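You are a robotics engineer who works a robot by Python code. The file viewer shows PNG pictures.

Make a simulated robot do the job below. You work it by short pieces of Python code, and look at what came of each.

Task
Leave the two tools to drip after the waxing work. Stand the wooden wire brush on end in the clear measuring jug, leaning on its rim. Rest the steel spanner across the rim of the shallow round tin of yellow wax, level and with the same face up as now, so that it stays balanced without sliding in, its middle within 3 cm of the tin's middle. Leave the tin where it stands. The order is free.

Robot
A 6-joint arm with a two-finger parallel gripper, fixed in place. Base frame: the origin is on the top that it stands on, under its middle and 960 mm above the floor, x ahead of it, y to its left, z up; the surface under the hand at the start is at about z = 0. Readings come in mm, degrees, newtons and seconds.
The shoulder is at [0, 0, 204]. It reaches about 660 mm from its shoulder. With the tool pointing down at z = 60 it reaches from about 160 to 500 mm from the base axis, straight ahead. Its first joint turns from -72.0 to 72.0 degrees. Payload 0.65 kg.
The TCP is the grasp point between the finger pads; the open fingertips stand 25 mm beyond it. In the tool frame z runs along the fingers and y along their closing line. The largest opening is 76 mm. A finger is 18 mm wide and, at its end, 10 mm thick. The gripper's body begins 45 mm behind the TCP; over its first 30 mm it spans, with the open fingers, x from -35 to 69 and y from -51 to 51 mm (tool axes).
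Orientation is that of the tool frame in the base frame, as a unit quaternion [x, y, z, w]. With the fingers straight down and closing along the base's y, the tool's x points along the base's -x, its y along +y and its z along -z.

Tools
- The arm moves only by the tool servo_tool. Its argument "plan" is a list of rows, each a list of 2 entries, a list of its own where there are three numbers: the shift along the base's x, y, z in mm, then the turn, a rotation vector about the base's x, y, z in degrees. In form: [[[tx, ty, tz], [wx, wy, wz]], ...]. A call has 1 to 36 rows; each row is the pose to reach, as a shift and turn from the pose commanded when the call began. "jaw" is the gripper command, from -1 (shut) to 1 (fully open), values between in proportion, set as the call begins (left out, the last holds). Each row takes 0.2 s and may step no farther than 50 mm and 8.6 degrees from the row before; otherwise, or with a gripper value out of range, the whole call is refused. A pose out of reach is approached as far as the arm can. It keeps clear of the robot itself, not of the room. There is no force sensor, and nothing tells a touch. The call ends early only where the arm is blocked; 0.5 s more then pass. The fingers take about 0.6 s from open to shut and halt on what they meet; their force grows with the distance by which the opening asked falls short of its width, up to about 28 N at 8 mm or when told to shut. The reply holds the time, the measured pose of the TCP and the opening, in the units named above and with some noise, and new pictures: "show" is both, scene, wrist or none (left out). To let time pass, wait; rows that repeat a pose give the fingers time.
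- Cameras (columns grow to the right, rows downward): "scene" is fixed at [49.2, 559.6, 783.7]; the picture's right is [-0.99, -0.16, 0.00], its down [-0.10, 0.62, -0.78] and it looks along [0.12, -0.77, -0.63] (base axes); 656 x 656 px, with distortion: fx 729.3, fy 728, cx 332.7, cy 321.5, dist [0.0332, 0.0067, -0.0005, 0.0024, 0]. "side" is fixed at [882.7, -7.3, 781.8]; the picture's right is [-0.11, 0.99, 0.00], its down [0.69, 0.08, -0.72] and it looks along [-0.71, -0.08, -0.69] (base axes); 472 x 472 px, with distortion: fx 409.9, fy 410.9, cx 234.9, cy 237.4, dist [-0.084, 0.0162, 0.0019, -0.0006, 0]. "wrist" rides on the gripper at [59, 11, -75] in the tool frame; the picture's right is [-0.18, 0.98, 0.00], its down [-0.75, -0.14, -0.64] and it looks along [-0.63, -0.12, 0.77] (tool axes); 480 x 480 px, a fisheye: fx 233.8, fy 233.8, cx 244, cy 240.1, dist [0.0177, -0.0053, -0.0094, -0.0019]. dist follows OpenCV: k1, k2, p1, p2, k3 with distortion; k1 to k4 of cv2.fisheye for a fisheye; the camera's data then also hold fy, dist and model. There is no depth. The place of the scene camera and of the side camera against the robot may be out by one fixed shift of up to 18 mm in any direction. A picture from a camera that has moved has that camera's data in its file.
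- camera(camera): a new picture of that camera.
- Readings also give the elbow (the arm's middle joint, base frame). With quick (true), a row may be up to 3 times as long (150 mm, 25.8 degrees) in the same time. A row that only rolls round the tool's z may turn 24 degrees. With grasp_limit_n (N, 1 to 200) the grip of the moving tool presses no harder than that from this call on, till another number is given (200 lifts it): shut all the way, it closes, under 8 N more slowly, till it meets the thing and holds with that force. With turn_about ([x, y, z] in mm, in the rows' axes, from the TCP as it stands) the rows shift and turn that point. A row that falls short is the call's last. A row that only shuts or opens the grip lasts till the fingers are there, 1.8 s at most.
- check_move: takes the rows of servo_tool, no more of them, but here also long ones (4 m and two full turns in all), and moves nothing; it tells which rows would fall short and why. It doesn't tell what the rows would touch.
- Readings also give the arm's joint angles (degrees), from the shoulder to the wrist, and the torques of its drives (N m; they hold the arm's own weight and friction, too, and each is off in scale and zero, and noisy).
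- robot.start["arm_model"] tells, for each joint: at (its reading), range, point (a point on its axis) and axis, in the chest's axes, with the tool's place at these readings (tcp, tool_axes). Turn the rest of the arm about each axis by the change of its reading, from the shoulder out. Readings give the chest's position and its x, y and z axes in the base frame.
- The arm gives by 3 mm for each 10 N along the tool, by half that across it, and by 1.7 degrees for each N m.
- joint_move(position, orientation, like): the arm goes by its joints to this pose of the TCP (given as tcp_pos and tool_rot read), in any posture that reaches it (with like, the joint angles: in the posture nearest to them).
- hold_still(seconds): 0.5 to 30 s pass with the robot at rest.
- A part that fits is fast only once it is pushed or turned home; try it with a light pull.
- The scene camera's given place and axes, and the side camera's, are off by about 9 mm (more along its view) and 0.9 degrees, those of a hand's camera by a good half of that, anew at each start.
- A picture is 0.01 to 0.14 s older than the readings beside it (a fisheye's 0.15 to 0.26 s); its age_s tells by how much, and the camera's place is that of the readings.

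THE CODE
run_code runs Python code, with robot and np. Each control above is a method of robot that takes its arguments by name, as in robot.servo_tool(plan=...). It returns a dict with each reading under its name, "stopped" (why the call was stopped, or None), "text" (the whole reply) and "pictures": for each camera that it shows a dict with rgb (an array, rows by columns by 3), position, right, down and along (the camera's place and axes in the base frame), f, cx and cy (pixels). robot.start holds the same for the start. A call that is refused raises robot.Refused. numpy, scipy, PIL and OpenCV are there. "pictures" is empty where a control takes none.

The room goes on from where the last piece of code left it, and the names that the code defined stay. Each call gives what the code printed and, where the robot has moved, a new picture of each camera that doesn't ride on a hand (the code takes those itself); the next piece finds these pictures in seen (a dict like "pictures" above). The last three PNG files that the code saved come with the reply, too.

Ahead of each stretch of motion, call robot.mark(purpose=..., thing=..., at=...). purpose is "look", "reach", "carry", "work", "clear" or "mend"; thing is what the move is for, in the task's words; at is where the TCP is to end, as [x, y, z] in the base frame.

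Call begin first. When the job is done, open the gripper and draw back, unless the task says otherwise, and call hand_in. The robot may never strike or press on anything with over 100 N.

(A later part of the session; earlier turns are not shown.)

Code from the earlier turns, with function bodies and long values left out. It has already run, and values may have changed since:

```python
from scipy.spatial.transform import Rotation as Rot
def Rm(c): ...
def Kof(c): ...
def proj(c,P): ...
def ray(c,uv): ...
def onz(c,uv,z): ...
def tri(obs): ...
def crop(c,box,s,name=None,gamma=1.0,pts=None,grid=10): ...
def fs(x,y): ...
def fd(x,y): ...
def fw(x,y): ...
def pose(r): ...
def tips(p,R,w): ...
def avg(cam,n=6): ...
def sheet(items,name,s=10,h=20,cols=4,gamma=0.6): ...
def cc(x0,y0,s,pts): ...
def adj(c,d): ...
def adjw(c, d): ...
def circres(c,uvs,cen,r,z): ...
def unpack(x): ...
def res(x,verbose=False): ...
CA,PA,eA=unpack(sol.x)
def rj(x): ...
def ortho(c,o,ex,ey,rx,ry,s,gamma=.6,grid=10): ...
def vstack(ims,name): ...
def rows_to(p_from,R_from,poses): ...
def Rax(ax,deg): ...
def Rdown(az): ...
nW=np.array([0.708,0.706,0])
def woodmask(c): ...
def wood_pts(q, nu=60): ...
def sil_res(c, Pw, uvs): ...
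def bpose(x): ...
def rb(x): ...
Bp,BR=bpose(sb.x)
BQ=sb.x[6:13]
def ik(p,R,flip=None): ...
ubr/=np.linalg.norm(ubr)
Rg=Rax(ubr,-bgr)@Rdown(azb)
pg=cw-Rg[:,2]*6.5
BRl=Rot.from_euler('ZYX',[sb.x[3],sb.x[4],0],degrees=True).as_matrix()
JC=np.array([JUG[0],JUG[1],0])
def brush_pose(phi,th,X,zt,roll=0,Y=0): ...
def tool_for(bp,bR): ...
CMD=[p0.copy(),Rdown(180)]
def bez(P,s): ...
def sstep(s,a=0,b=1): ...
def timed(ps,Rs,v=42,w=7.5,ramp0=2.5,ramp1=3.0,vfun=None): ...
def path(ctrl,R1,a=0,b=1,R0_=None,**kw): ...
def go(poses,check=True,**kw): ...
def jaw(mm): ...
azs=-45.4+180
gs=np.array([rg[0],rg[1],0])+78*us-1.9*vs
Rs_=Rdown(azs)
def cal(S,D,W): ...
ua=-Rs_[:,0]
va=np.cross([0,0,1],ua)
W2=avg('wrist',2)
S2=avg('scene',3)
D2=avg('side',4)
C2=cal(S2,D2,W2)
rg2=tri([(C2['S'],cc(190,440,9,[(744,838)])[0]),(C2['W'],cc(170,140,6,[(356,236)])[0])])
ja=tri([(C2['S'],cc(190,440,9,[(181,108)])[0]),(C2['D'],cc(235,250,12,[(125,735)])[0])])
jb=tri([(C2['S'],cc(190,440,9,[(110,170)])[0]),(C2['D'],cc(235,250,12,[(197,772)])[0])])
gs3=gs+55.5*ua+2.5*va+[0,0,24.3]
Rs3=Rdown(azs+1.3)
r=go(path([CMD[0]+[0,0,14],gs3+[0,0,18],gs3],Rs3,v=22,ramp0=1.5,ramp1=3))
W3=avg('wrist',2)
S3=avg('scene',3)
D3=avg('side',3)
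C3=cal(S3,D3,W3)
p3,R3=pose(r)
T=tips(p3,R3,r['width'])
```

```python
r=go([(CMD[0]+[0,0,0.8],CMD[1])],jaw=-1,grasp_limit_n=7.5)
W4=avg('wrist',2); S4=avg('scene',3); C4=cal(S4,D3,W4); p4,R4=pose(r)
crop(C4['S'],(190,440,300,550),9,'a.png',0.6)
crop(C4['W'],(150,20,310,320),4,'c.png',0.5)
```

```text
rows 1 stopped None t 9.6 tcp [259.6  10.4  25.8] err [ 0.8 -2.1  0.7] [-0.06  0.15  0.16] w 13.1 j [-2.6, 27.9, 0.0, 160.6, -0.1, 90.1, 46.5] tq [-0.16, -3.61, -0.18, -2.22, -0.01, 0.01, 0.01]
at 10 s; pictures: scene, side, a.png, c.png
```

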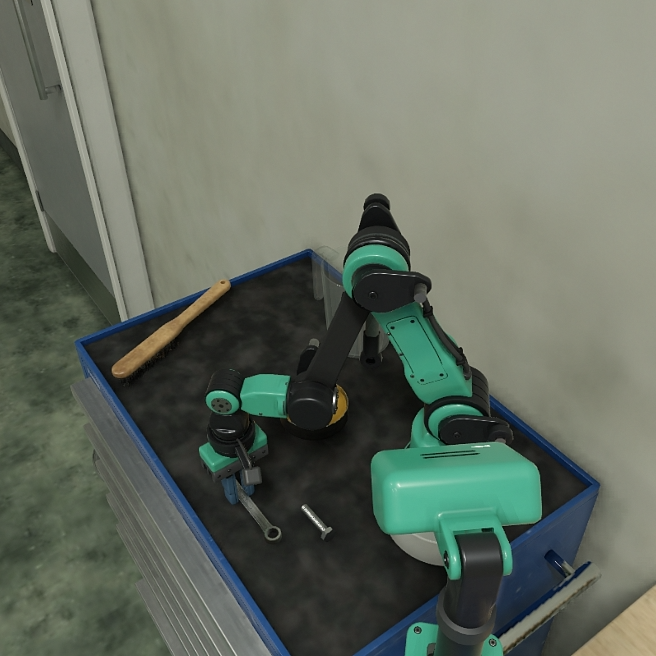

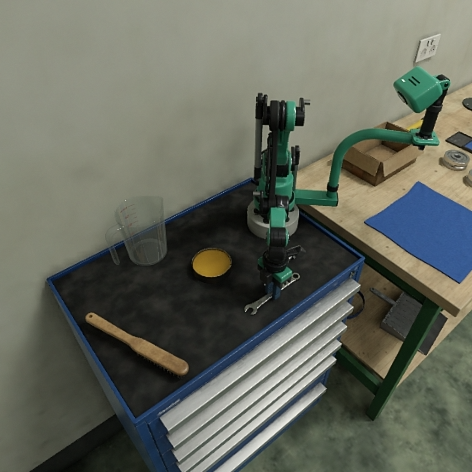

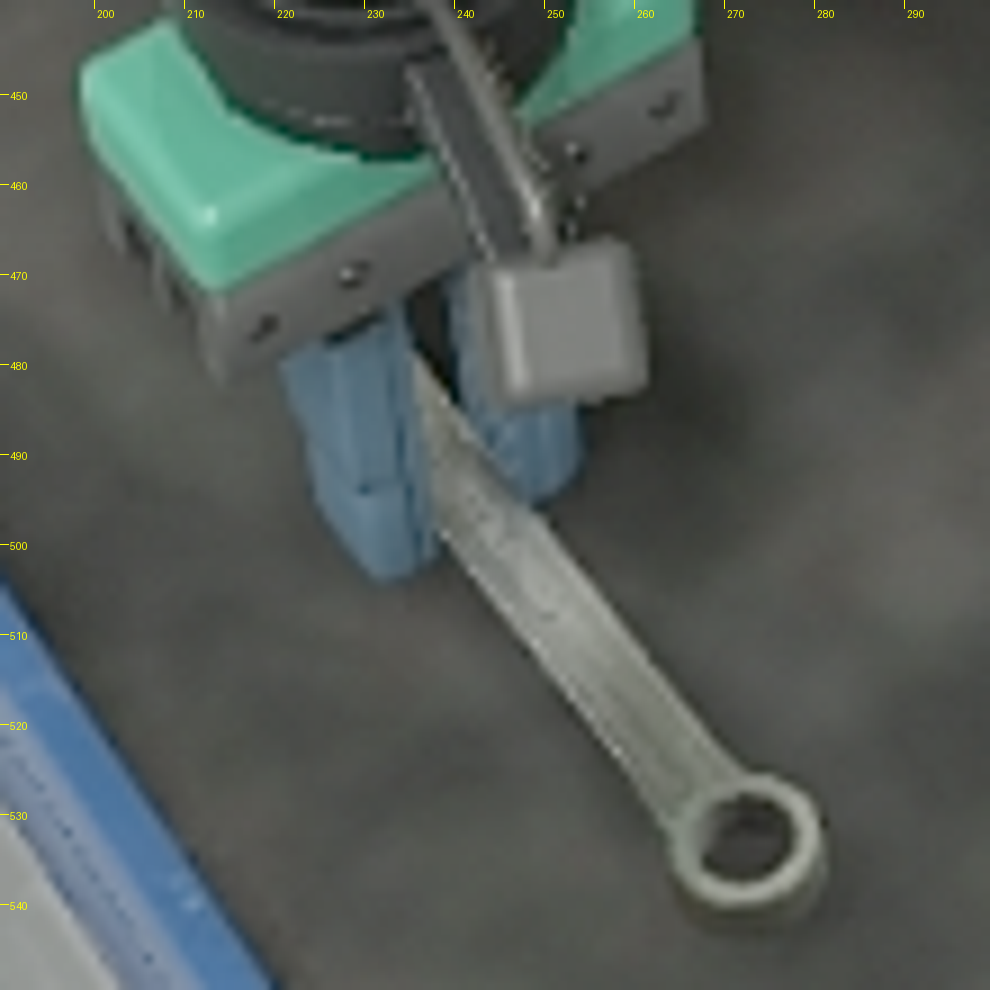

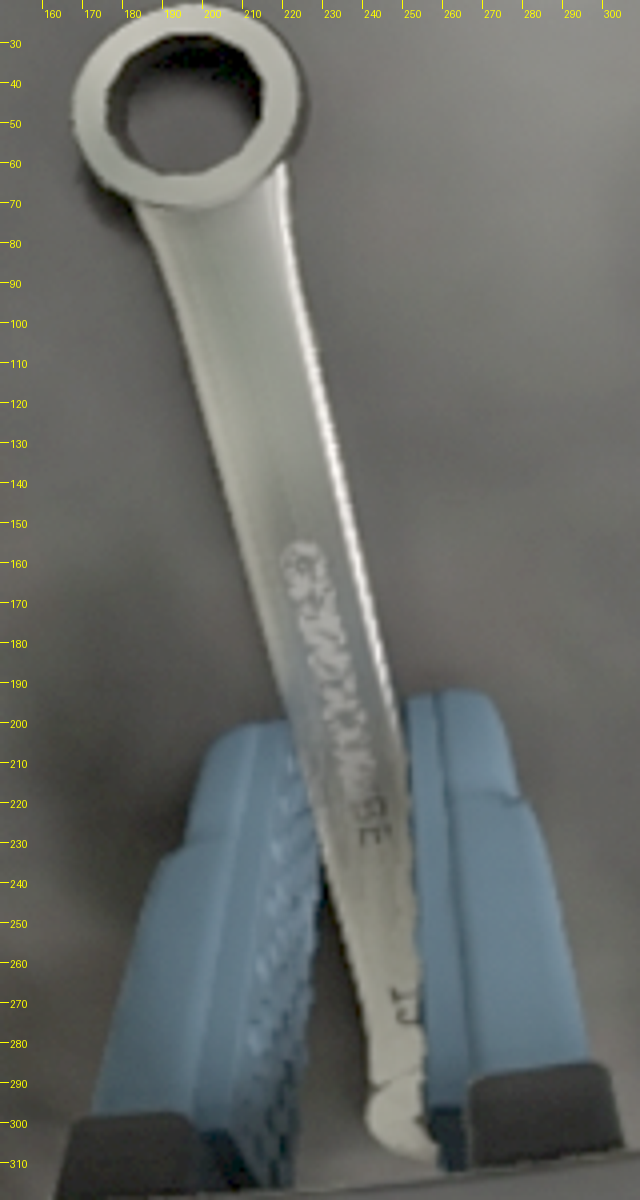

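```python
TIN=np.array([eA[0],eA[1],0]); Rt=Rdown(122)
pt=TIN-Rt[:,0]*4.5
robot.mark(purpose='carry',thing='steel spanner',at=[float(pt[0]),float(pt[1]),49.5])
r=go(path([CMD[0]+[0,0,75],pt+[0,0,105],pt+[0,0,60]],Rt,.1,.9,v=36))
W5=avg('wrist',2); S5=avg('scene',3); D5=avg('side',3); C5=cal(S5,D5,W5); p5,R5=pose(r)
th=np.linspace(0,2*np.pi,60); rim=np.c_[TIN[0]+eA[2]*np.cos(th),TIN[1]+eA[2]*np.sin(th),np.full(60,eA[3])]
crop(C5['S'],(250,330,390,460),7,'a.png',0.6)
crop(C5['D'],(165,215,265,305),10,'b.png',0.6)
crop(C5['W'],(60,0,420,340),3,'c.png',0.7,proj(C5['W'],rim))
```

```text
rows 9 stopped None t 11.9 tcp [ 193.9 -150.5   60.2] err [ 1.6 -1.3  0.2] [0.   0.   0.36] w 13.1 j [37.9, 12.5, 0.0, 149.5, 0.0, 90.0, 19.9] tq [0.08, -3.38, -0.34, -3.44, -0.06, -0.02, -0.04]
at 12 s; pictures: scene, side, a.png, b.png, c.png
```

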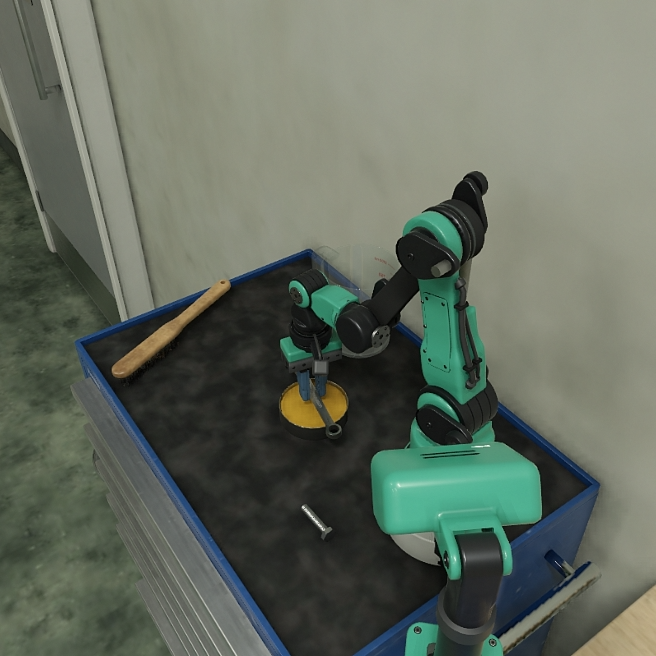

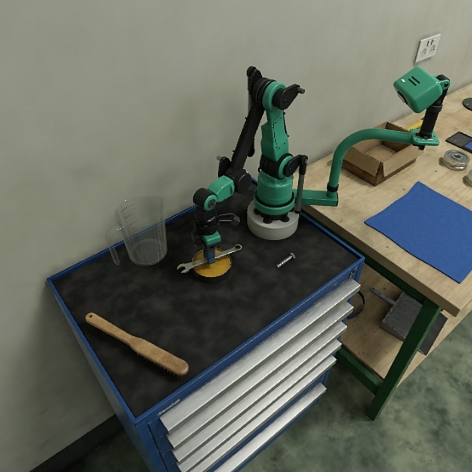

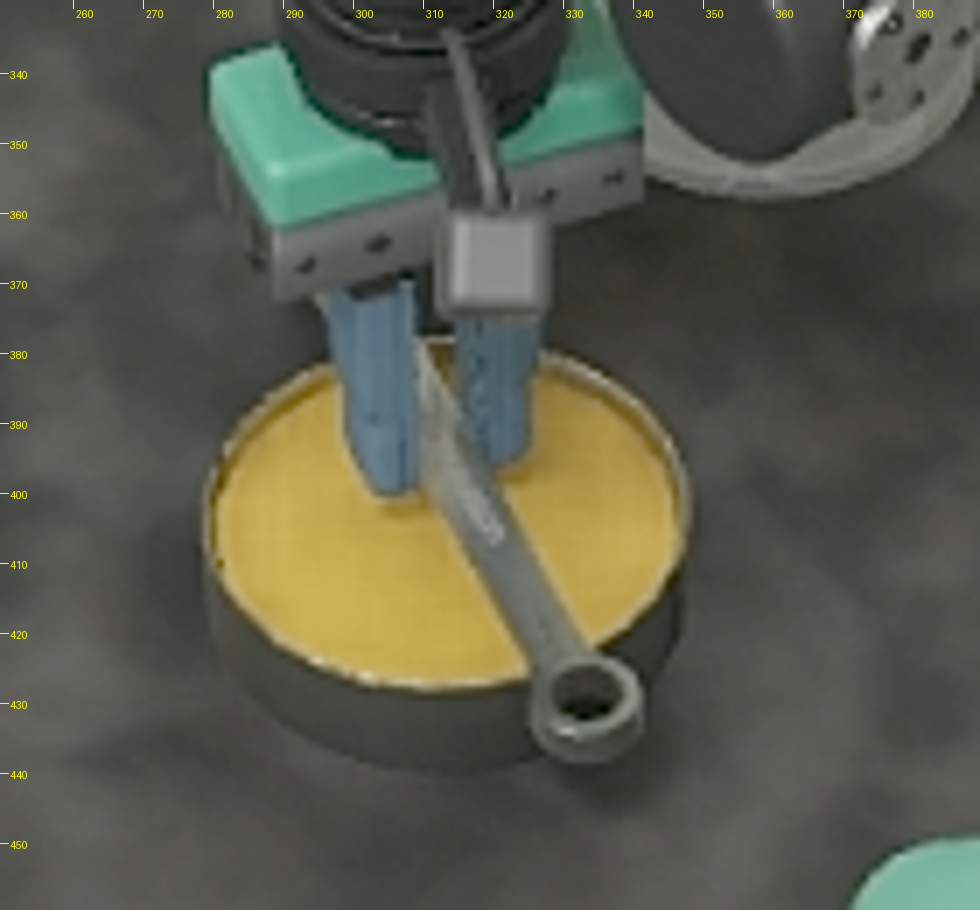

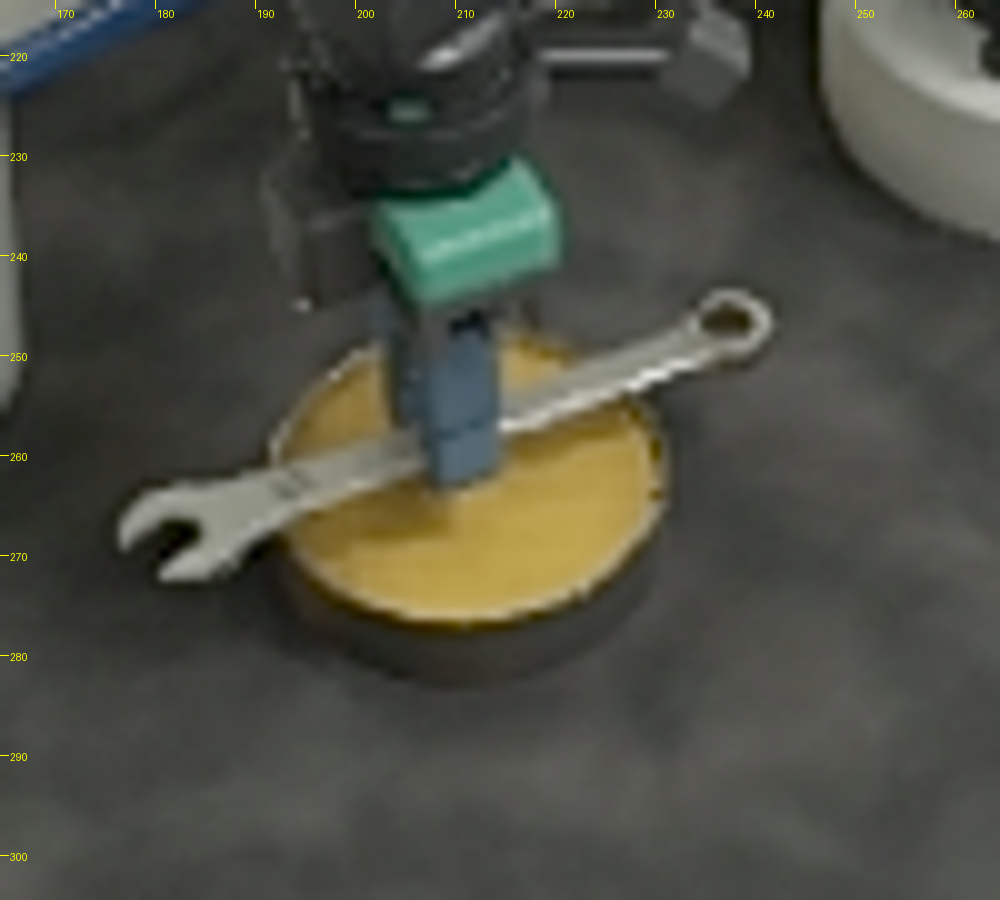

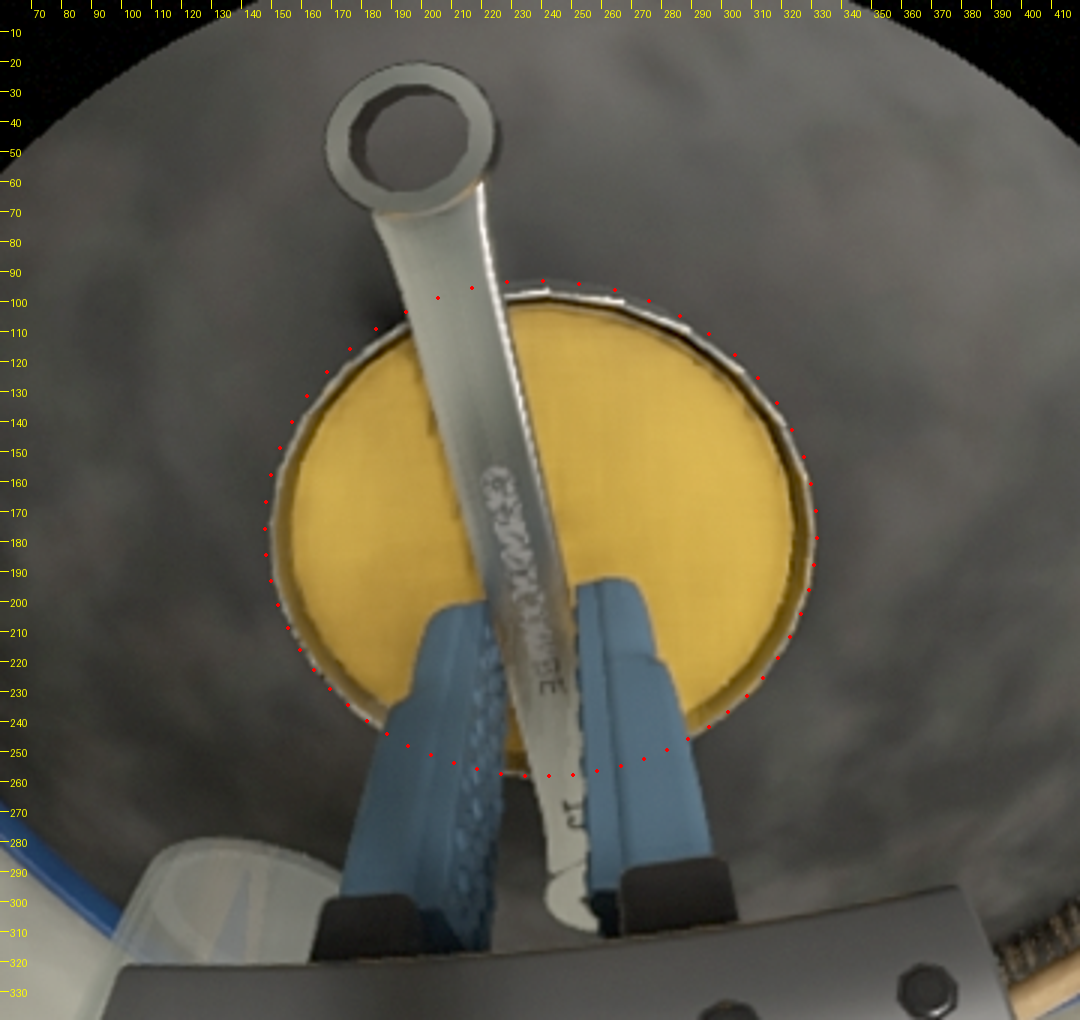

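```python
pt2=TIN-Rt[:,0]*3.5+[0,0,48.6]
r=go(path([pt2],Rt,v=10,ramp0=1,ramp1=2.5))
W6=avg('wrist',2)
robot.mark(purpose='clear',thing='steel spanner',at=[float(pt2[0]),float(pt2[1]),100.])
r=go([(CMD[0],CMD[1])],jaw=jaw(42))
W7=avg('wrist',2); S7=avg('scene',3); D7=avg('side',3); C7=cal(S7,D7,W7)
crop(C7['S'],(250,330,390,460),7,'a.png',0.6)
crop(C7['D'],(165,215,265,305),10,'b.png',0.6)
vstack([crop(W6,(60,0,420,340),2,None,0.7),crop(W7,(60,0,420,340),2,None,0.7)],'c.png')
```

```text
rows 3 stopped None t 12.8 tcp [ 192.  -148.3   48.7] err [0.3 0.1 0.1] [0.   0.   0.36] w 13.3 j [37.8, 16.4, 0.0, 154.4, 0.0, 90.0, 20.0] tq [0.36, -3.45, -0.18, -2.88, -0.06, 0.06, -0.02]
rows 1 stopped None t 13.6 tcp [ 191.9 -148.3   48.7] err [0.2 0.1 0.1] [0.   0.   0.36] w 42.0 j [37.8, 16.4, 0.0, 154.5, 0.0, 90.0, 20.0] tq [-0.15, -3.33, -0.25, -2.98, -0.02, 0.01, 0.01]
at 14 s; pictures: scene, side, a.png, b.png, c.png
```

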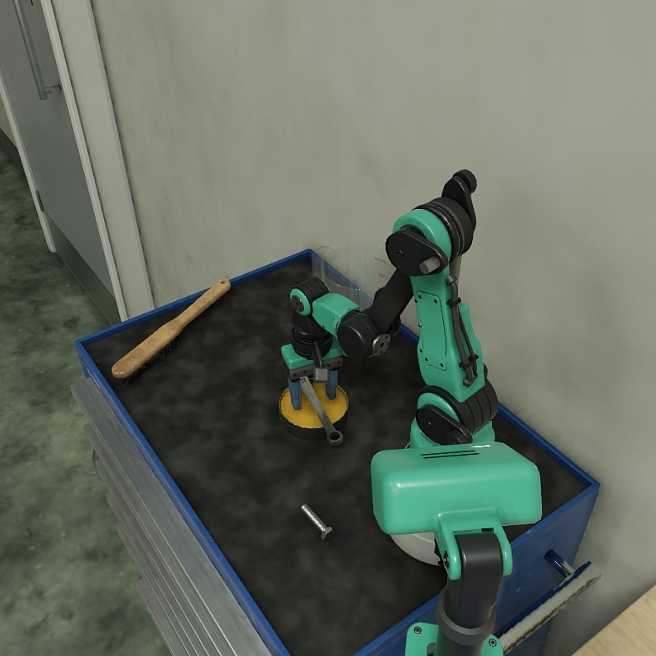

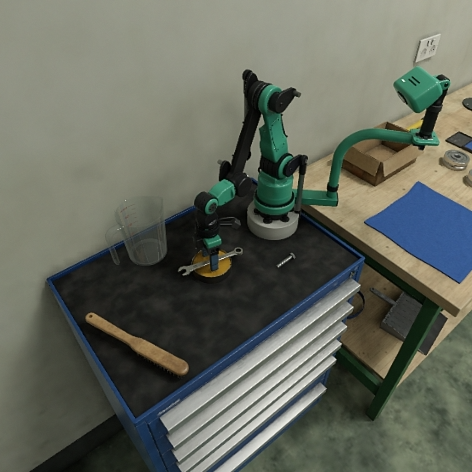

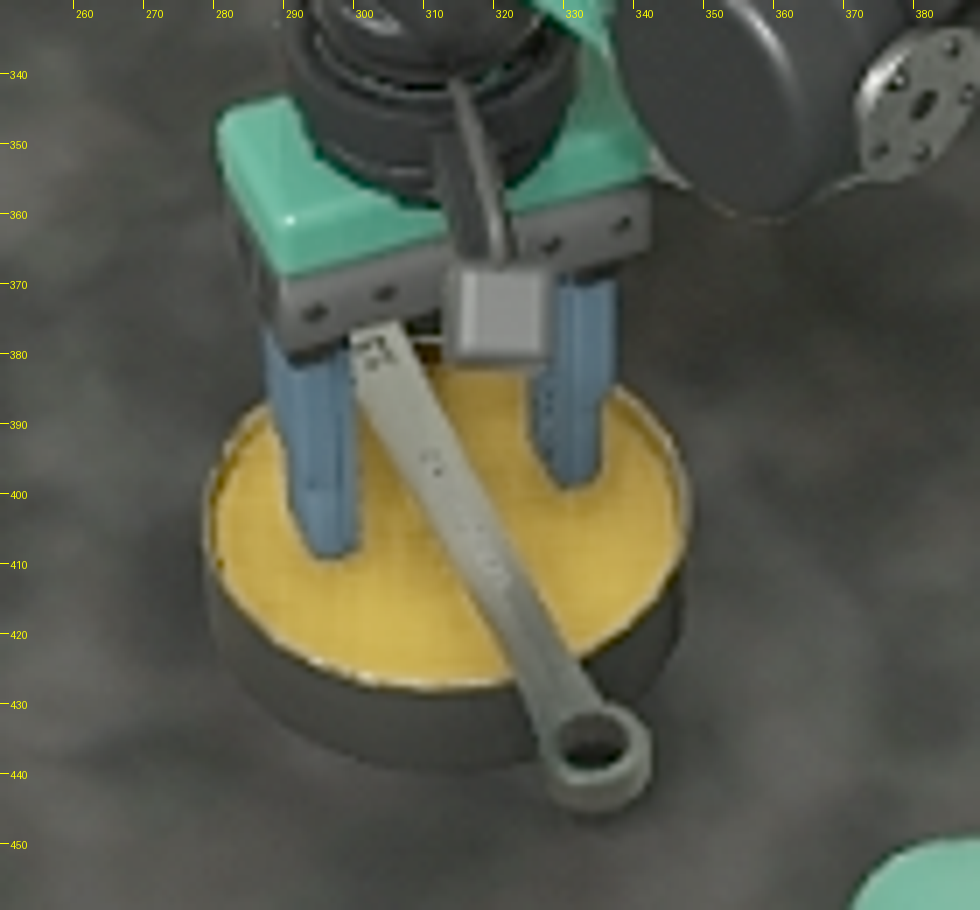

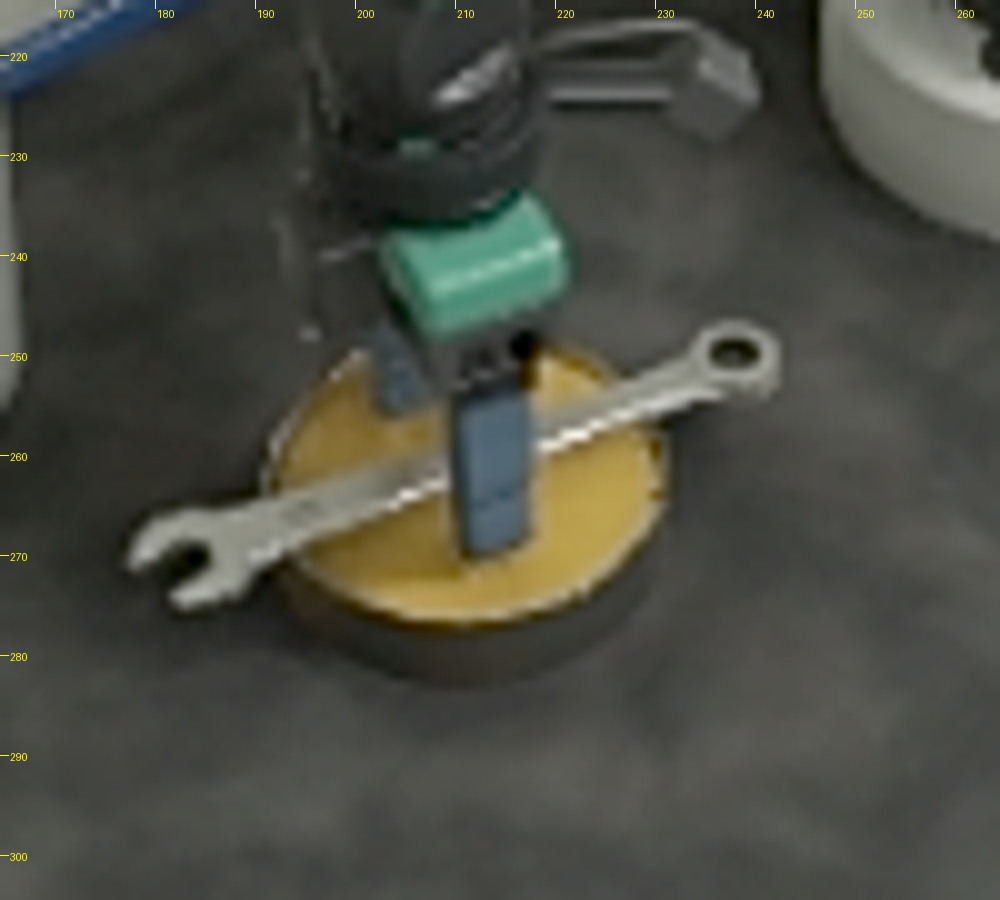

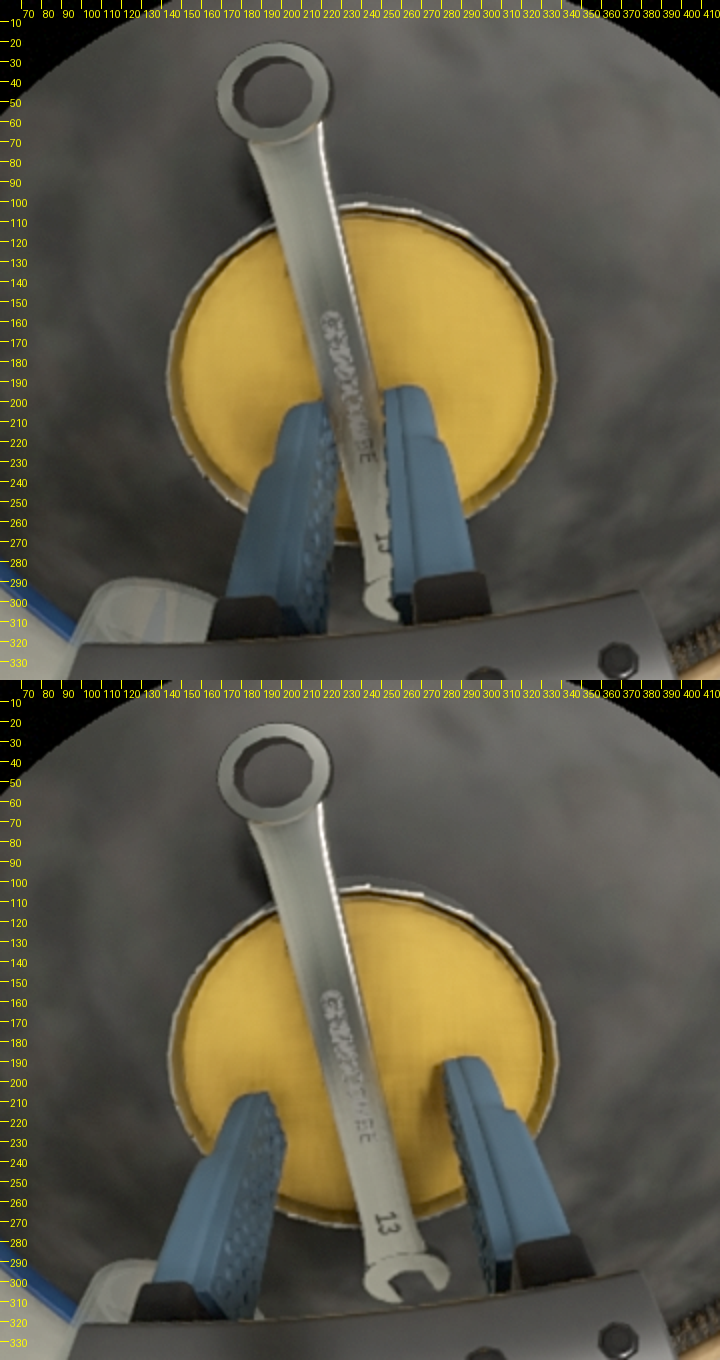

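```python
pre=pg-Rg[:,2]*52
robot.mark(purpose='reach',thing='wooden wire brush',at=[float(x) for x in pg])
ps=path([CMD[0]+[0,0,105],pg-Rg[:,2]*135,pre],Rg,.17,.9,v=42)
for p,R in ps: print(p.round(),ik(p,R)[0])
r=go(ps,jaw=jaw(46))
W8=avg('wrist',3); S8=avg('scene',3); D8=avg('side',3); C8=cal(S8,D8,W8); p8,R8=pose(r)
def bmodel(p,R,step=3):
    P=wood_pts(BQ)[[3,7]].reshape(-1,3)[::step]; return P@R.T+p
crop(C8['W'],(60,0,420,340),3,'c.png',0.7,proj(C8['W'],bmodel(Bp,BR)))
vstack([ortho(C8['W'],Bp-[0,0,5],ubr,np.cross([0,0,1],ubr),(-30,220),(-45,45),5)],'a.png')
crop(C8['S'],(260,350,370,460),8,'b.png',0.6)
```

```text
[ 192. -149.   56.] [ 37.7  13.6 137.8 151.4   0.   90.   20.3]
[ 198. -153.   78.] [ 37.7   7.7 134.2 141.9  -0.   90.   20.3]
[ 218. -168.  105.] [3.770e+01 6.700e+00 1.242e+02 1.309e+02 1.000e-01 8.990e+01 2.110e+01]
[ 242. -186.  122.] [ 38.   10.5 113.6 124.2   0.8  89.   26. ]
[ 263. -202.  131.] [ 38.3  15.1 104.9 120.    1.5  87.9  32. ]
[ 282. -216.  136.] [ 38.5  19.8  97.  116.7   2.2  86.8  38.2]
[ 301. -230.  139.] [ 38.6  24.6  89.3 113.9   2.7  85.5  44.6]
[ 320. -244.  140.] [ 38.6  29.6  81.6 111.2   3.   84.2  51.1]
[ 338. -258.  139.] [ 38.6  35.1  73.4 108.6   3.2  82.8  57.7]
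[ 358. -272.  135.] [ 38.5  41.5  64.2 105.7   3.2  81.4  64.4]
[ 380. -288.  127.] [ 38.3  49.7  52.6 102.3   3.1  80.1  70.9]
[ 400. -303.  111.] [38.1 60.  38.5 98.5  2.9 79.4 74.5]
[ 409. -308.   95.] [37.9 66.4 31.1 97.5  2.9 79.4 74.7]
[ 411. -309.   89.] [37.9 67.8 30.2 98.   2.9 79.4 74.7]
rows 14 stopped None t 16.8 tcp [ 410.9 -311.2   88.3] err [ 0.4 -2.1 -0.3] [ 0.14  0.21 -0.24] w 46.1 j [37.9, 68.9, 0.0, 97.0, 2.8, 79.6, 74.9] tq [0.36, -8.41, -0.2, -5.56, 0.03, -0.18, -0.02]
at 17 s; pictures: scene, side, c.png, a.png, b.png
```

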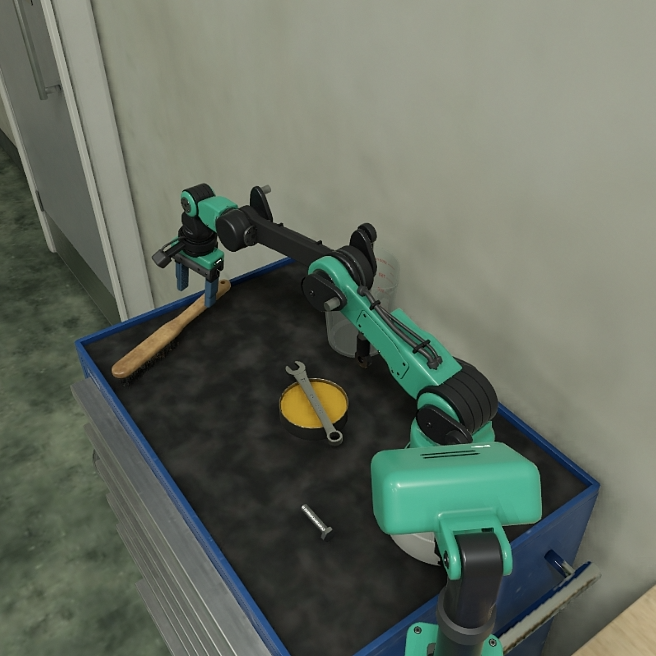

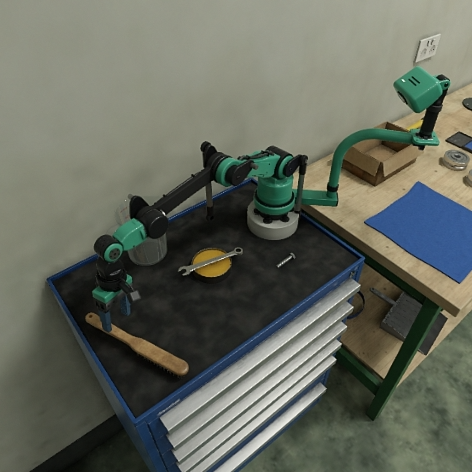

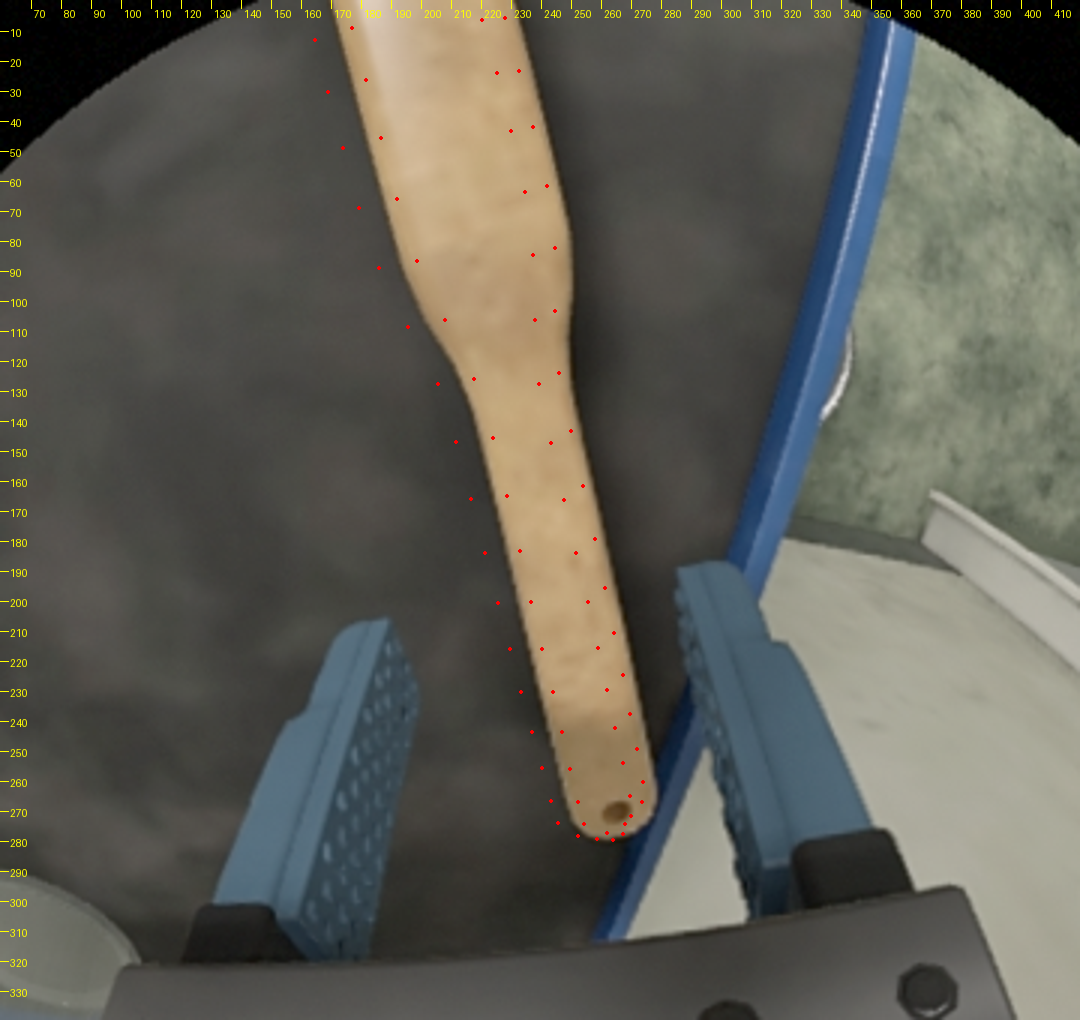

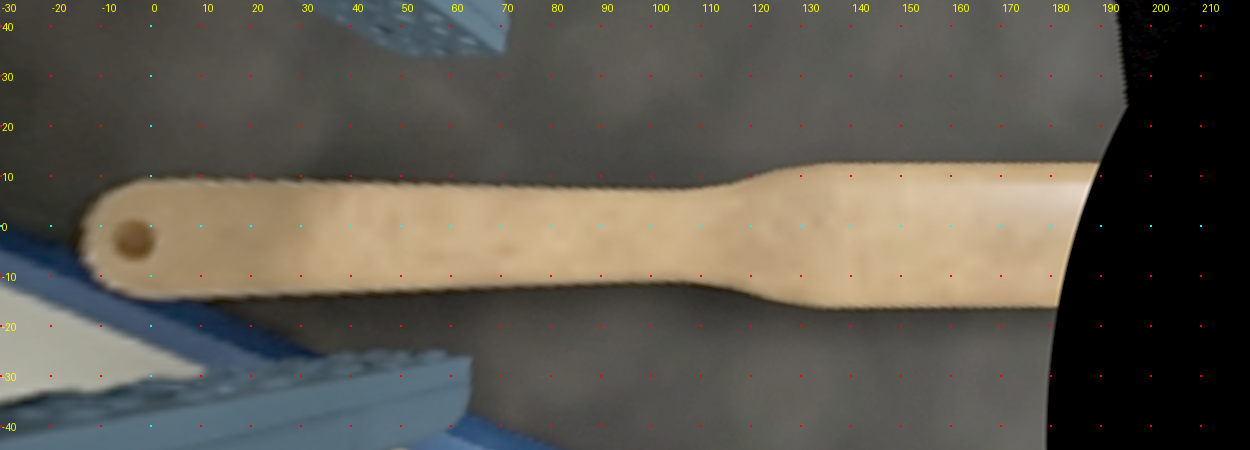

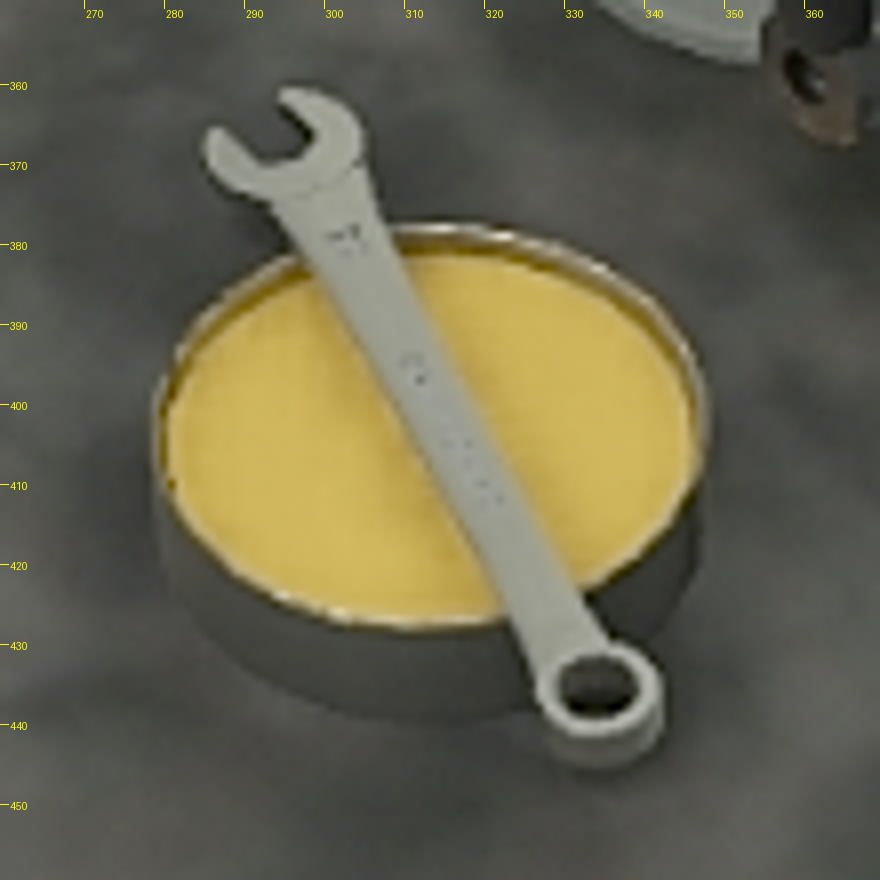

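```python
vbr=np.cross([0,0,1],ubr)
pg2=pg-1.2*vbr+0.5*ubr+[0,0,0.3]
r=go(path([pg2],Rg,v=25,ramp0=1.5,ramp1=3))
W9=avg('wrist',2); p9,R9=pose(r)
r=go([(CMD[0],CMD[1])],jaw=-1,grasp_limit_n=28)
W10=avg('wrist',3); S10=avg('scene',3); D10=avg('side',3); C10=cal(S10,D10,W10); p10,R10=pose(r)
vstack([crop(W9,(100,0,380,340),2,None,0.7),crop(W10,(100,0,380,340),2,None,0.7)],'c.png')
crop(S10,(95,230,255,400),6,'a.png',0.6)
crop(D10,(70,270,200,400),8,'b.png',0.6)
```

```text
rows 5 stopped None t 18.0 tcp [ 422.6 -313.7   37.6] err [ 1.6 -0.7 -0.3] [ 0.14  0.21 -0.24] w 46.1 j [37.4, 81.9, 0.0, 99.0, 2.7, 79.6, 75.4] tq [-0.2, -9.13, -0.24, -5.4, 0.01, -0.13, 0.03]
rows 1 stopped None t 19.0 tcp [ 422.6 -313.6   37.7] err [ 1.6 -0.6 -0.2] [ 0.07  0.3  -0.25] w 20.6 j [37.4, 81.9, 0.0, 99.0, 2.6, 79.6, 75.4] tq [-0.2, -8.93, -0.25, -5.24, 0.0, -0.09, 0.02]
at 19 s; pictures: scene, side, c.png, a.png, b.png
```

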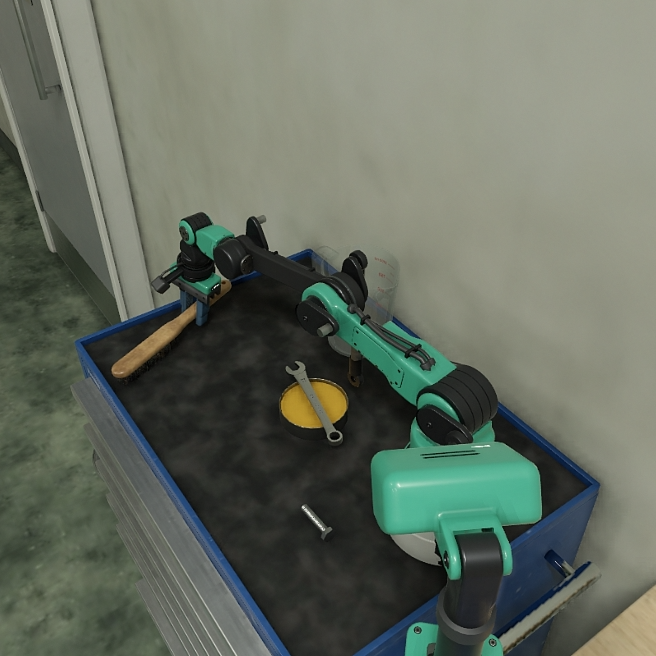

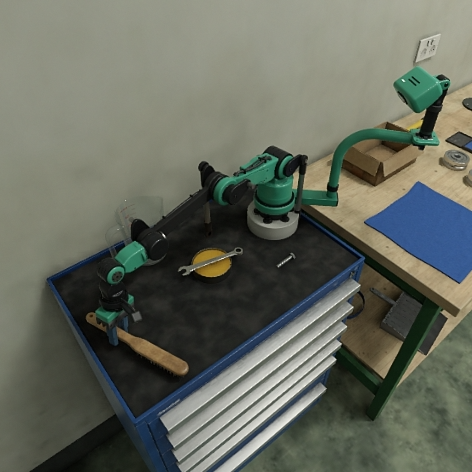

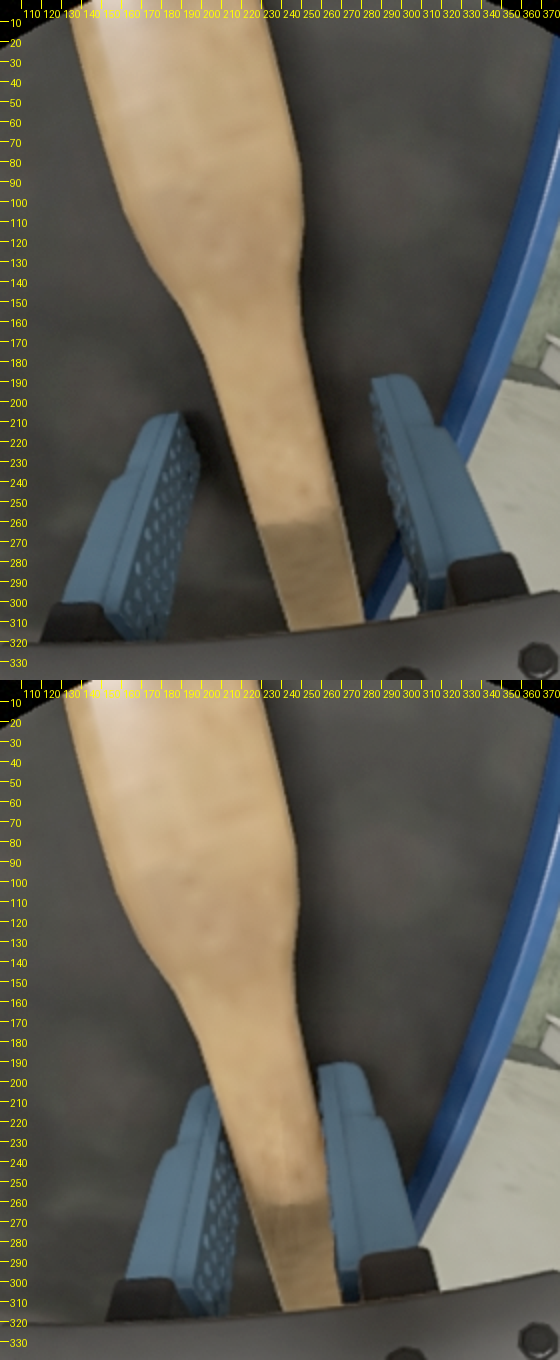

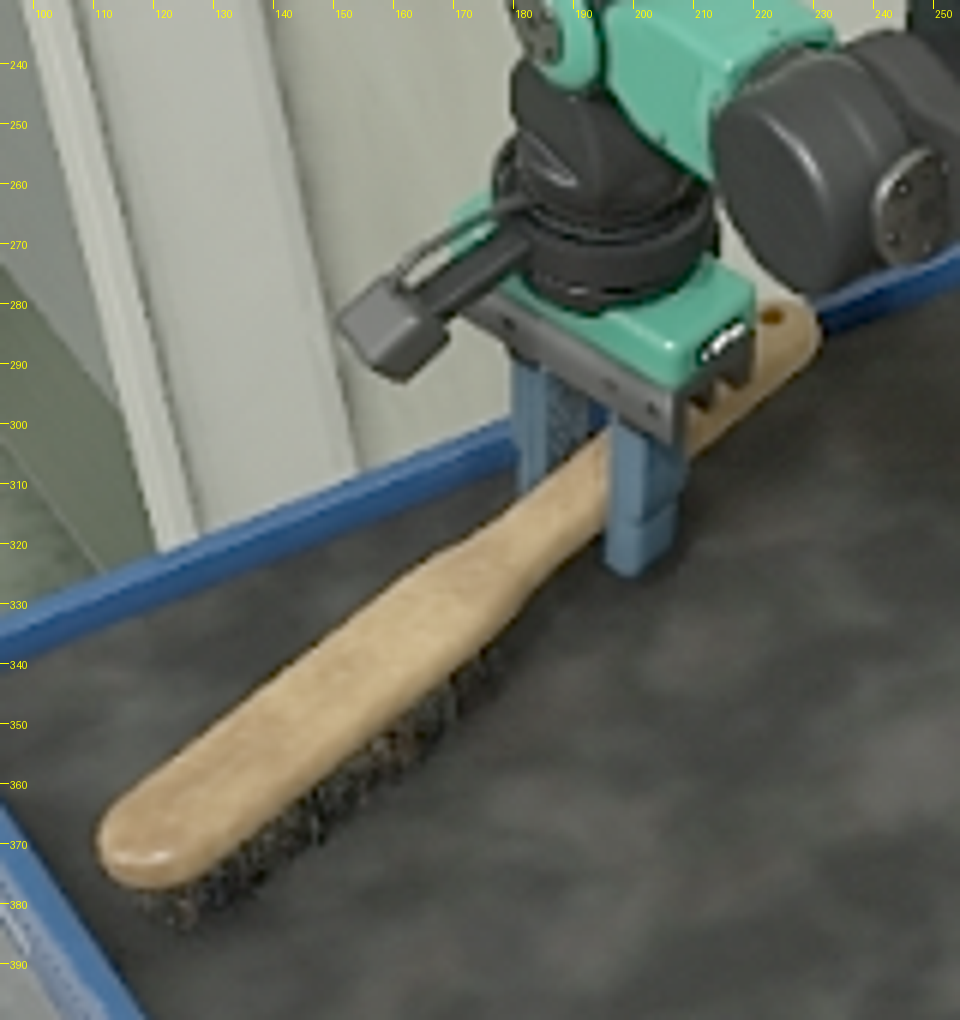

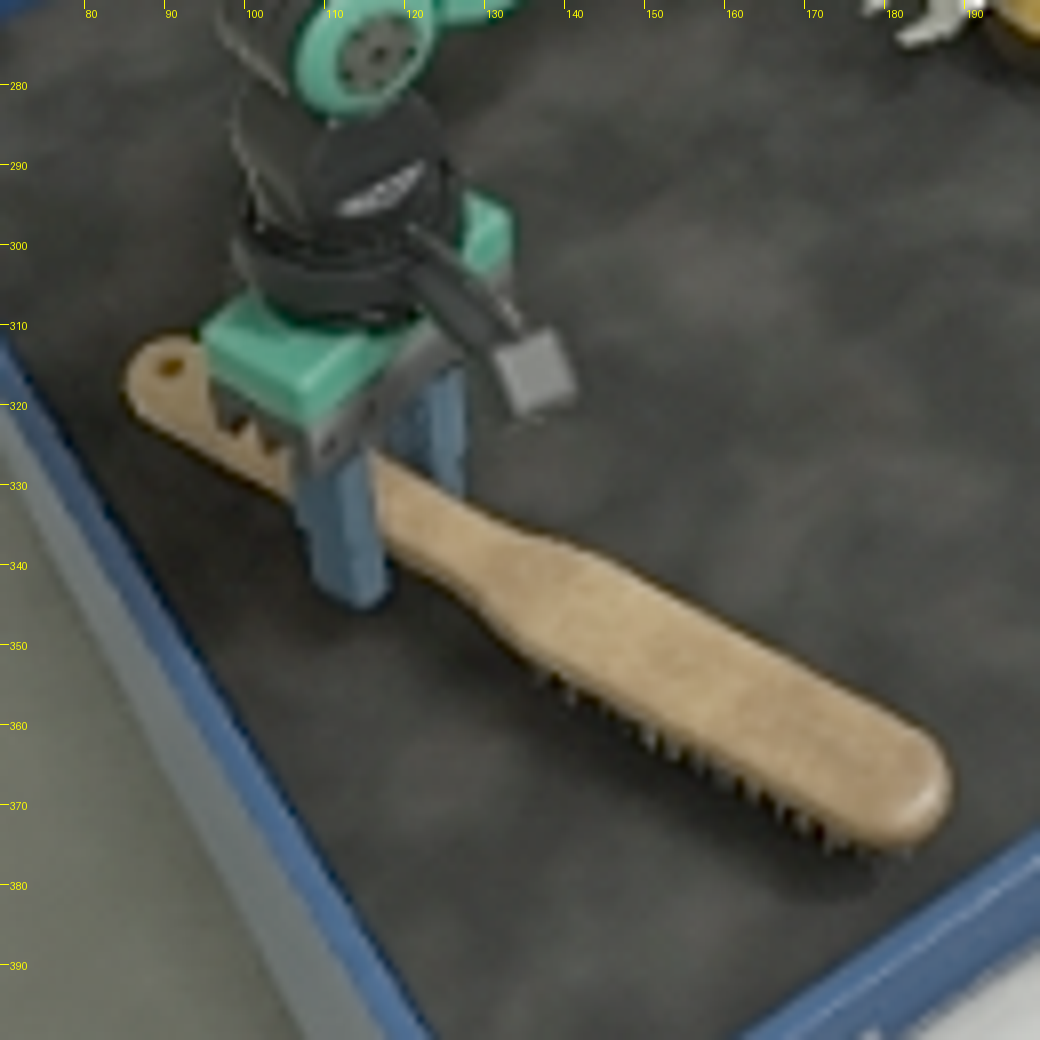

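```python
BQ=np.array([-14,255.4,12,9.5,14.6,13.5,4.5])
bp_=Bp-2*vbr; bp_[2]-=0.5
HbR=R10.T@BRl; Hbp=R10.T@(bp_-p10); print(Hbp,Rot.from_matrix(HbR).as_euler('xyz',degrees=True))
WP=wood_pts(BQ)[[0,3,7]].reshape(-1,3)[::2]
BRI=np.array([[u,v,-35.5] for u in np.linspace(130,248,13) for v in (-12,12)])
ALLB=np.r_[WP,BRI]
def grip_pts(w):
    P=[[x,sy*(w/2+t),z] for x in(-9,9) for sy in(1,-1) for t in(0,13) for z in np.linspace(-45,25,12)]
    P+=[[x,y,z] for x in(-22,22) for y in np.linspace(-51,51,9) for z in(-45,-60,-80)]
    P+=[[-35,y,z] for y in(-15,15) for z in(-45,-75)]+[[x,y,z] for x in(52,76) for y in(0,26) for z in(-65,-95)]
    return np.array(P,float)
def jugdist(P):
    r=np.hypot(P[:,0]-JC[0],P[:,1]-JC[1]); z=P[:,2]; zc=np.clip(z,0,143); rw=np.interp(zc,[0,143],[49.7,57.3])
    d=np.hypot(r-rw,z-zc)-1.2
    a=np.array([200,-360,135.]);b=np.array([228,-380,125.]);c=np.array([225,-377,33.])
    for A,B in((a,b),(b,c)):
        t=np.clip((P-A)@(B-A)/((B-A)@(B-A)),0,1); d=np.minimum(d,np.linalg.norm(A+t[:,None]*(B-A)-P,axis=1)-9)
    return d
def report(ps,w=21,held=True):
    for p,R in ps:
        B=(ALLB@HbR.T+Hbp)@R.T+p; G=grip_pts(w)@R.T+p
        print(p.round(),ik(p,R)[0].tolist(),'brush zmin %.0f jug %.1f wall %.0f'%(B[:,2].min(),jugdist(B).min(),(B@nW).min()+205) if held else '','| hand z %.0f jug %.0f wall %.0f'%(G[:,2].min(),jugdist(G).min(),(G@nW).min()+205))
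PHI=34
pu,Ru=tool_for(*brush_pose(PHI,8,8,166))
carry=path([CMD[0]+[-25,12,110],np.array([330,-285,345]),pu+[45,10,25],pu],Ru,.08,.92,v=44,w=8)
report(carry)
print(robot.check_move(plan=rows_to(*CMD,carry))['text'])
pf,Rf=tool_for(*brush_pose(PHI,24,-14,4)); report([(pf,Rf)])
def skel(p,R):
    j,w=ik(p,R); az=-np.radians(j[0]); e=np.array([np.cos(az),np.sin(az),0]); sh=np.array([0,0,203.6]); el=sh+200*(e*np.sin(np.radians(j[1]))+np.array([0,0,1])*np.cos(np.radians(j[1])))
    pts=[sh,el,w-100*e,w,p]; return np.concatenate([np.linspace(a,b,15) for a,b in zip(pts[:-1],pts[1:])])
for nm,(p,R) in (('a.png',(pu,Ru)),('b.png',(pf,Rf))):
    Q=np.r_[skel(p,R),(ALLB@HbR.T+Hbp)@R.T+p,grip_pts(21)@R.T+p]
    vstack([crop(CA['S'],(180,100,500,460),2,None,.8,proj(CA['S'],Q),20),crop(CA['D'],(50,80,310,300),2.5,None,.8,proj(CA['D'],Q),20)],nm)
```

```text
[-76.406627     1.2735613   -1.04939052] [-169.30732944   -1.06990473   -0.45403912]
[ 419. -312.   46.] [37.6, 77.7, 23.1, 100.8, 2.8, 79.4, 75.0] brush zmin 7 jug 143.8 wall 197 | hand z 17 jug 134 wall 236
[ 413. -310.   70.] [37.8, 70.8, 29.7, 100.5, 2.9, 79.4, 74.8] brush zmin 31 jug 136.8 wall 195 | hand z 41 jug 130 wall 234
[ 402. -306.  108.] [37.7, 61.9, 35.8, 97.7, 1.3, 79.4, 75.3] brush zmin 64 jug 123.9 wall 189 | hand z 79 jug 128 wall 231
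[ 389. -303.  145.] [36.5, 54.9, 38.4, 93.2, -4.0, 79.7, 77.7] brush zmin 87 jug 110.8 wall 182 | hand z 115 jug 130 wall 230
[ 377. -300.  176.] [34.8, 50.1, 38.5, 88.6, -10.9, 80.5, 81.0] brush zmin 101 jug 111.6 wall 175 | hand z 147 jug 137 wall 229
[ 365. -298.  202.] [33.0, 47.1, 37.6, 84.7, -18.2, 82.1, 84.4] brush zmin 109 jug 124.4 wall 169 | hand z 174 jug 136 wall 228
[ 353. -296.  225.] [31.1, 45.0, 36.7, 81.6, -25.6, 84.3, 87.5] brush zmin 115 jug 141.6 wall 164 | hand z 197 jug 133 wall 221
[ 342. -295.  246.] [29.3, 43.3, 36.3, 79.7, -32.9, 87.0, 90.1] brush zmin 119 jug 147.6 wall 161 | hand z 219 jug 135 wall 212
[ 330. -294.  264.] [27.7, 41.9, 37.1, 78.9, -40.0, 90.2, 92.1] brush zmin 123 jug 138.5 wall 159 | hand z 238 jug 139 wall 203
[ 319. -293.  280.] [26.4, 40.3, 39.1, 79.4, -47.0, 93.5, 93.3] brush zmin 127 jug 131.5 wall 158 | hand z 256 jug 143 wall 194
[ 307. -292.  295.] [25.3, 38.5, 42.4, 80.9, -54.0, 96.8, 93.9] brush zmin 132 jug 122.1 wall 157 | hand z 271 jug 149 wall 186
[ 294. -292.  308.] [24.6, 36.6, 46.8, 83.3, -61.0, 100.0, 93.7] brush zmin 139 jug 106.5 wall 156 | hand z 272 jug 157 wall 177
[ 281. -292.  320.] [24.3, 34.5, 52.2, 86.6, -68.2, 102.7, 92.9] brush zmin 146 jug 84.7 wall 156 | hand z 272 jug 166 wall 168
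[ 267. -292.  331.] [24.5, 32.2, 58.4, 90.6, -75.6, 105.0, 91.6] brush zmin 154 jug 57.0 wall 155 | hand z 272 jug 176 wall 159
[ 251. -293.  340.] [25.2, 29.8, 65.4, 95.2, -83.0, 106.4, 90.0] brush zmin 161 jug 31.6 wall 144 | hand z 271 jug 171 wall 149
[ 232. -294.  347.] [26.6, 27.0, 73.5, 100.5, -90.6, 107.0, 88.3] brush zmin 168 jug 27.4 wall 120 | hand z 269 jug 155 wall 136
[ 208. -296.  349.] [28.9, 23.4, 82.8, 106.1, -96.4, 106.1, 87.1] brush zmin 173 jug 35.3 wall 85 | hand z 263 jug 137 wall 118
[ 189. -299.  345.] [30.9, 19.7, 89.7, 109.4, -97.0, 104.2, 87.2] brush zmin 169 jug 45.2 wall 67 | hand z 258 jug 125 wall 101
[ 182. -300.  342.] [31.6, 18.8, 91.8, 110.6, -97.0, 103.5, 87.3] brush zmin 167 jug 47.5 wall 61 | hand z 255 jug 121 wall 96
every row is in reach
[ 203. -286.  165.] [29.6, 65.5, 92.3, 157.9, -113.2, 103.7, 80.0] brush zmin 5 jug 1.0 wall 44 | hand z 56 jug 13 wall 120
at 19 s; pictures: scene, side, a.png, b.png
```

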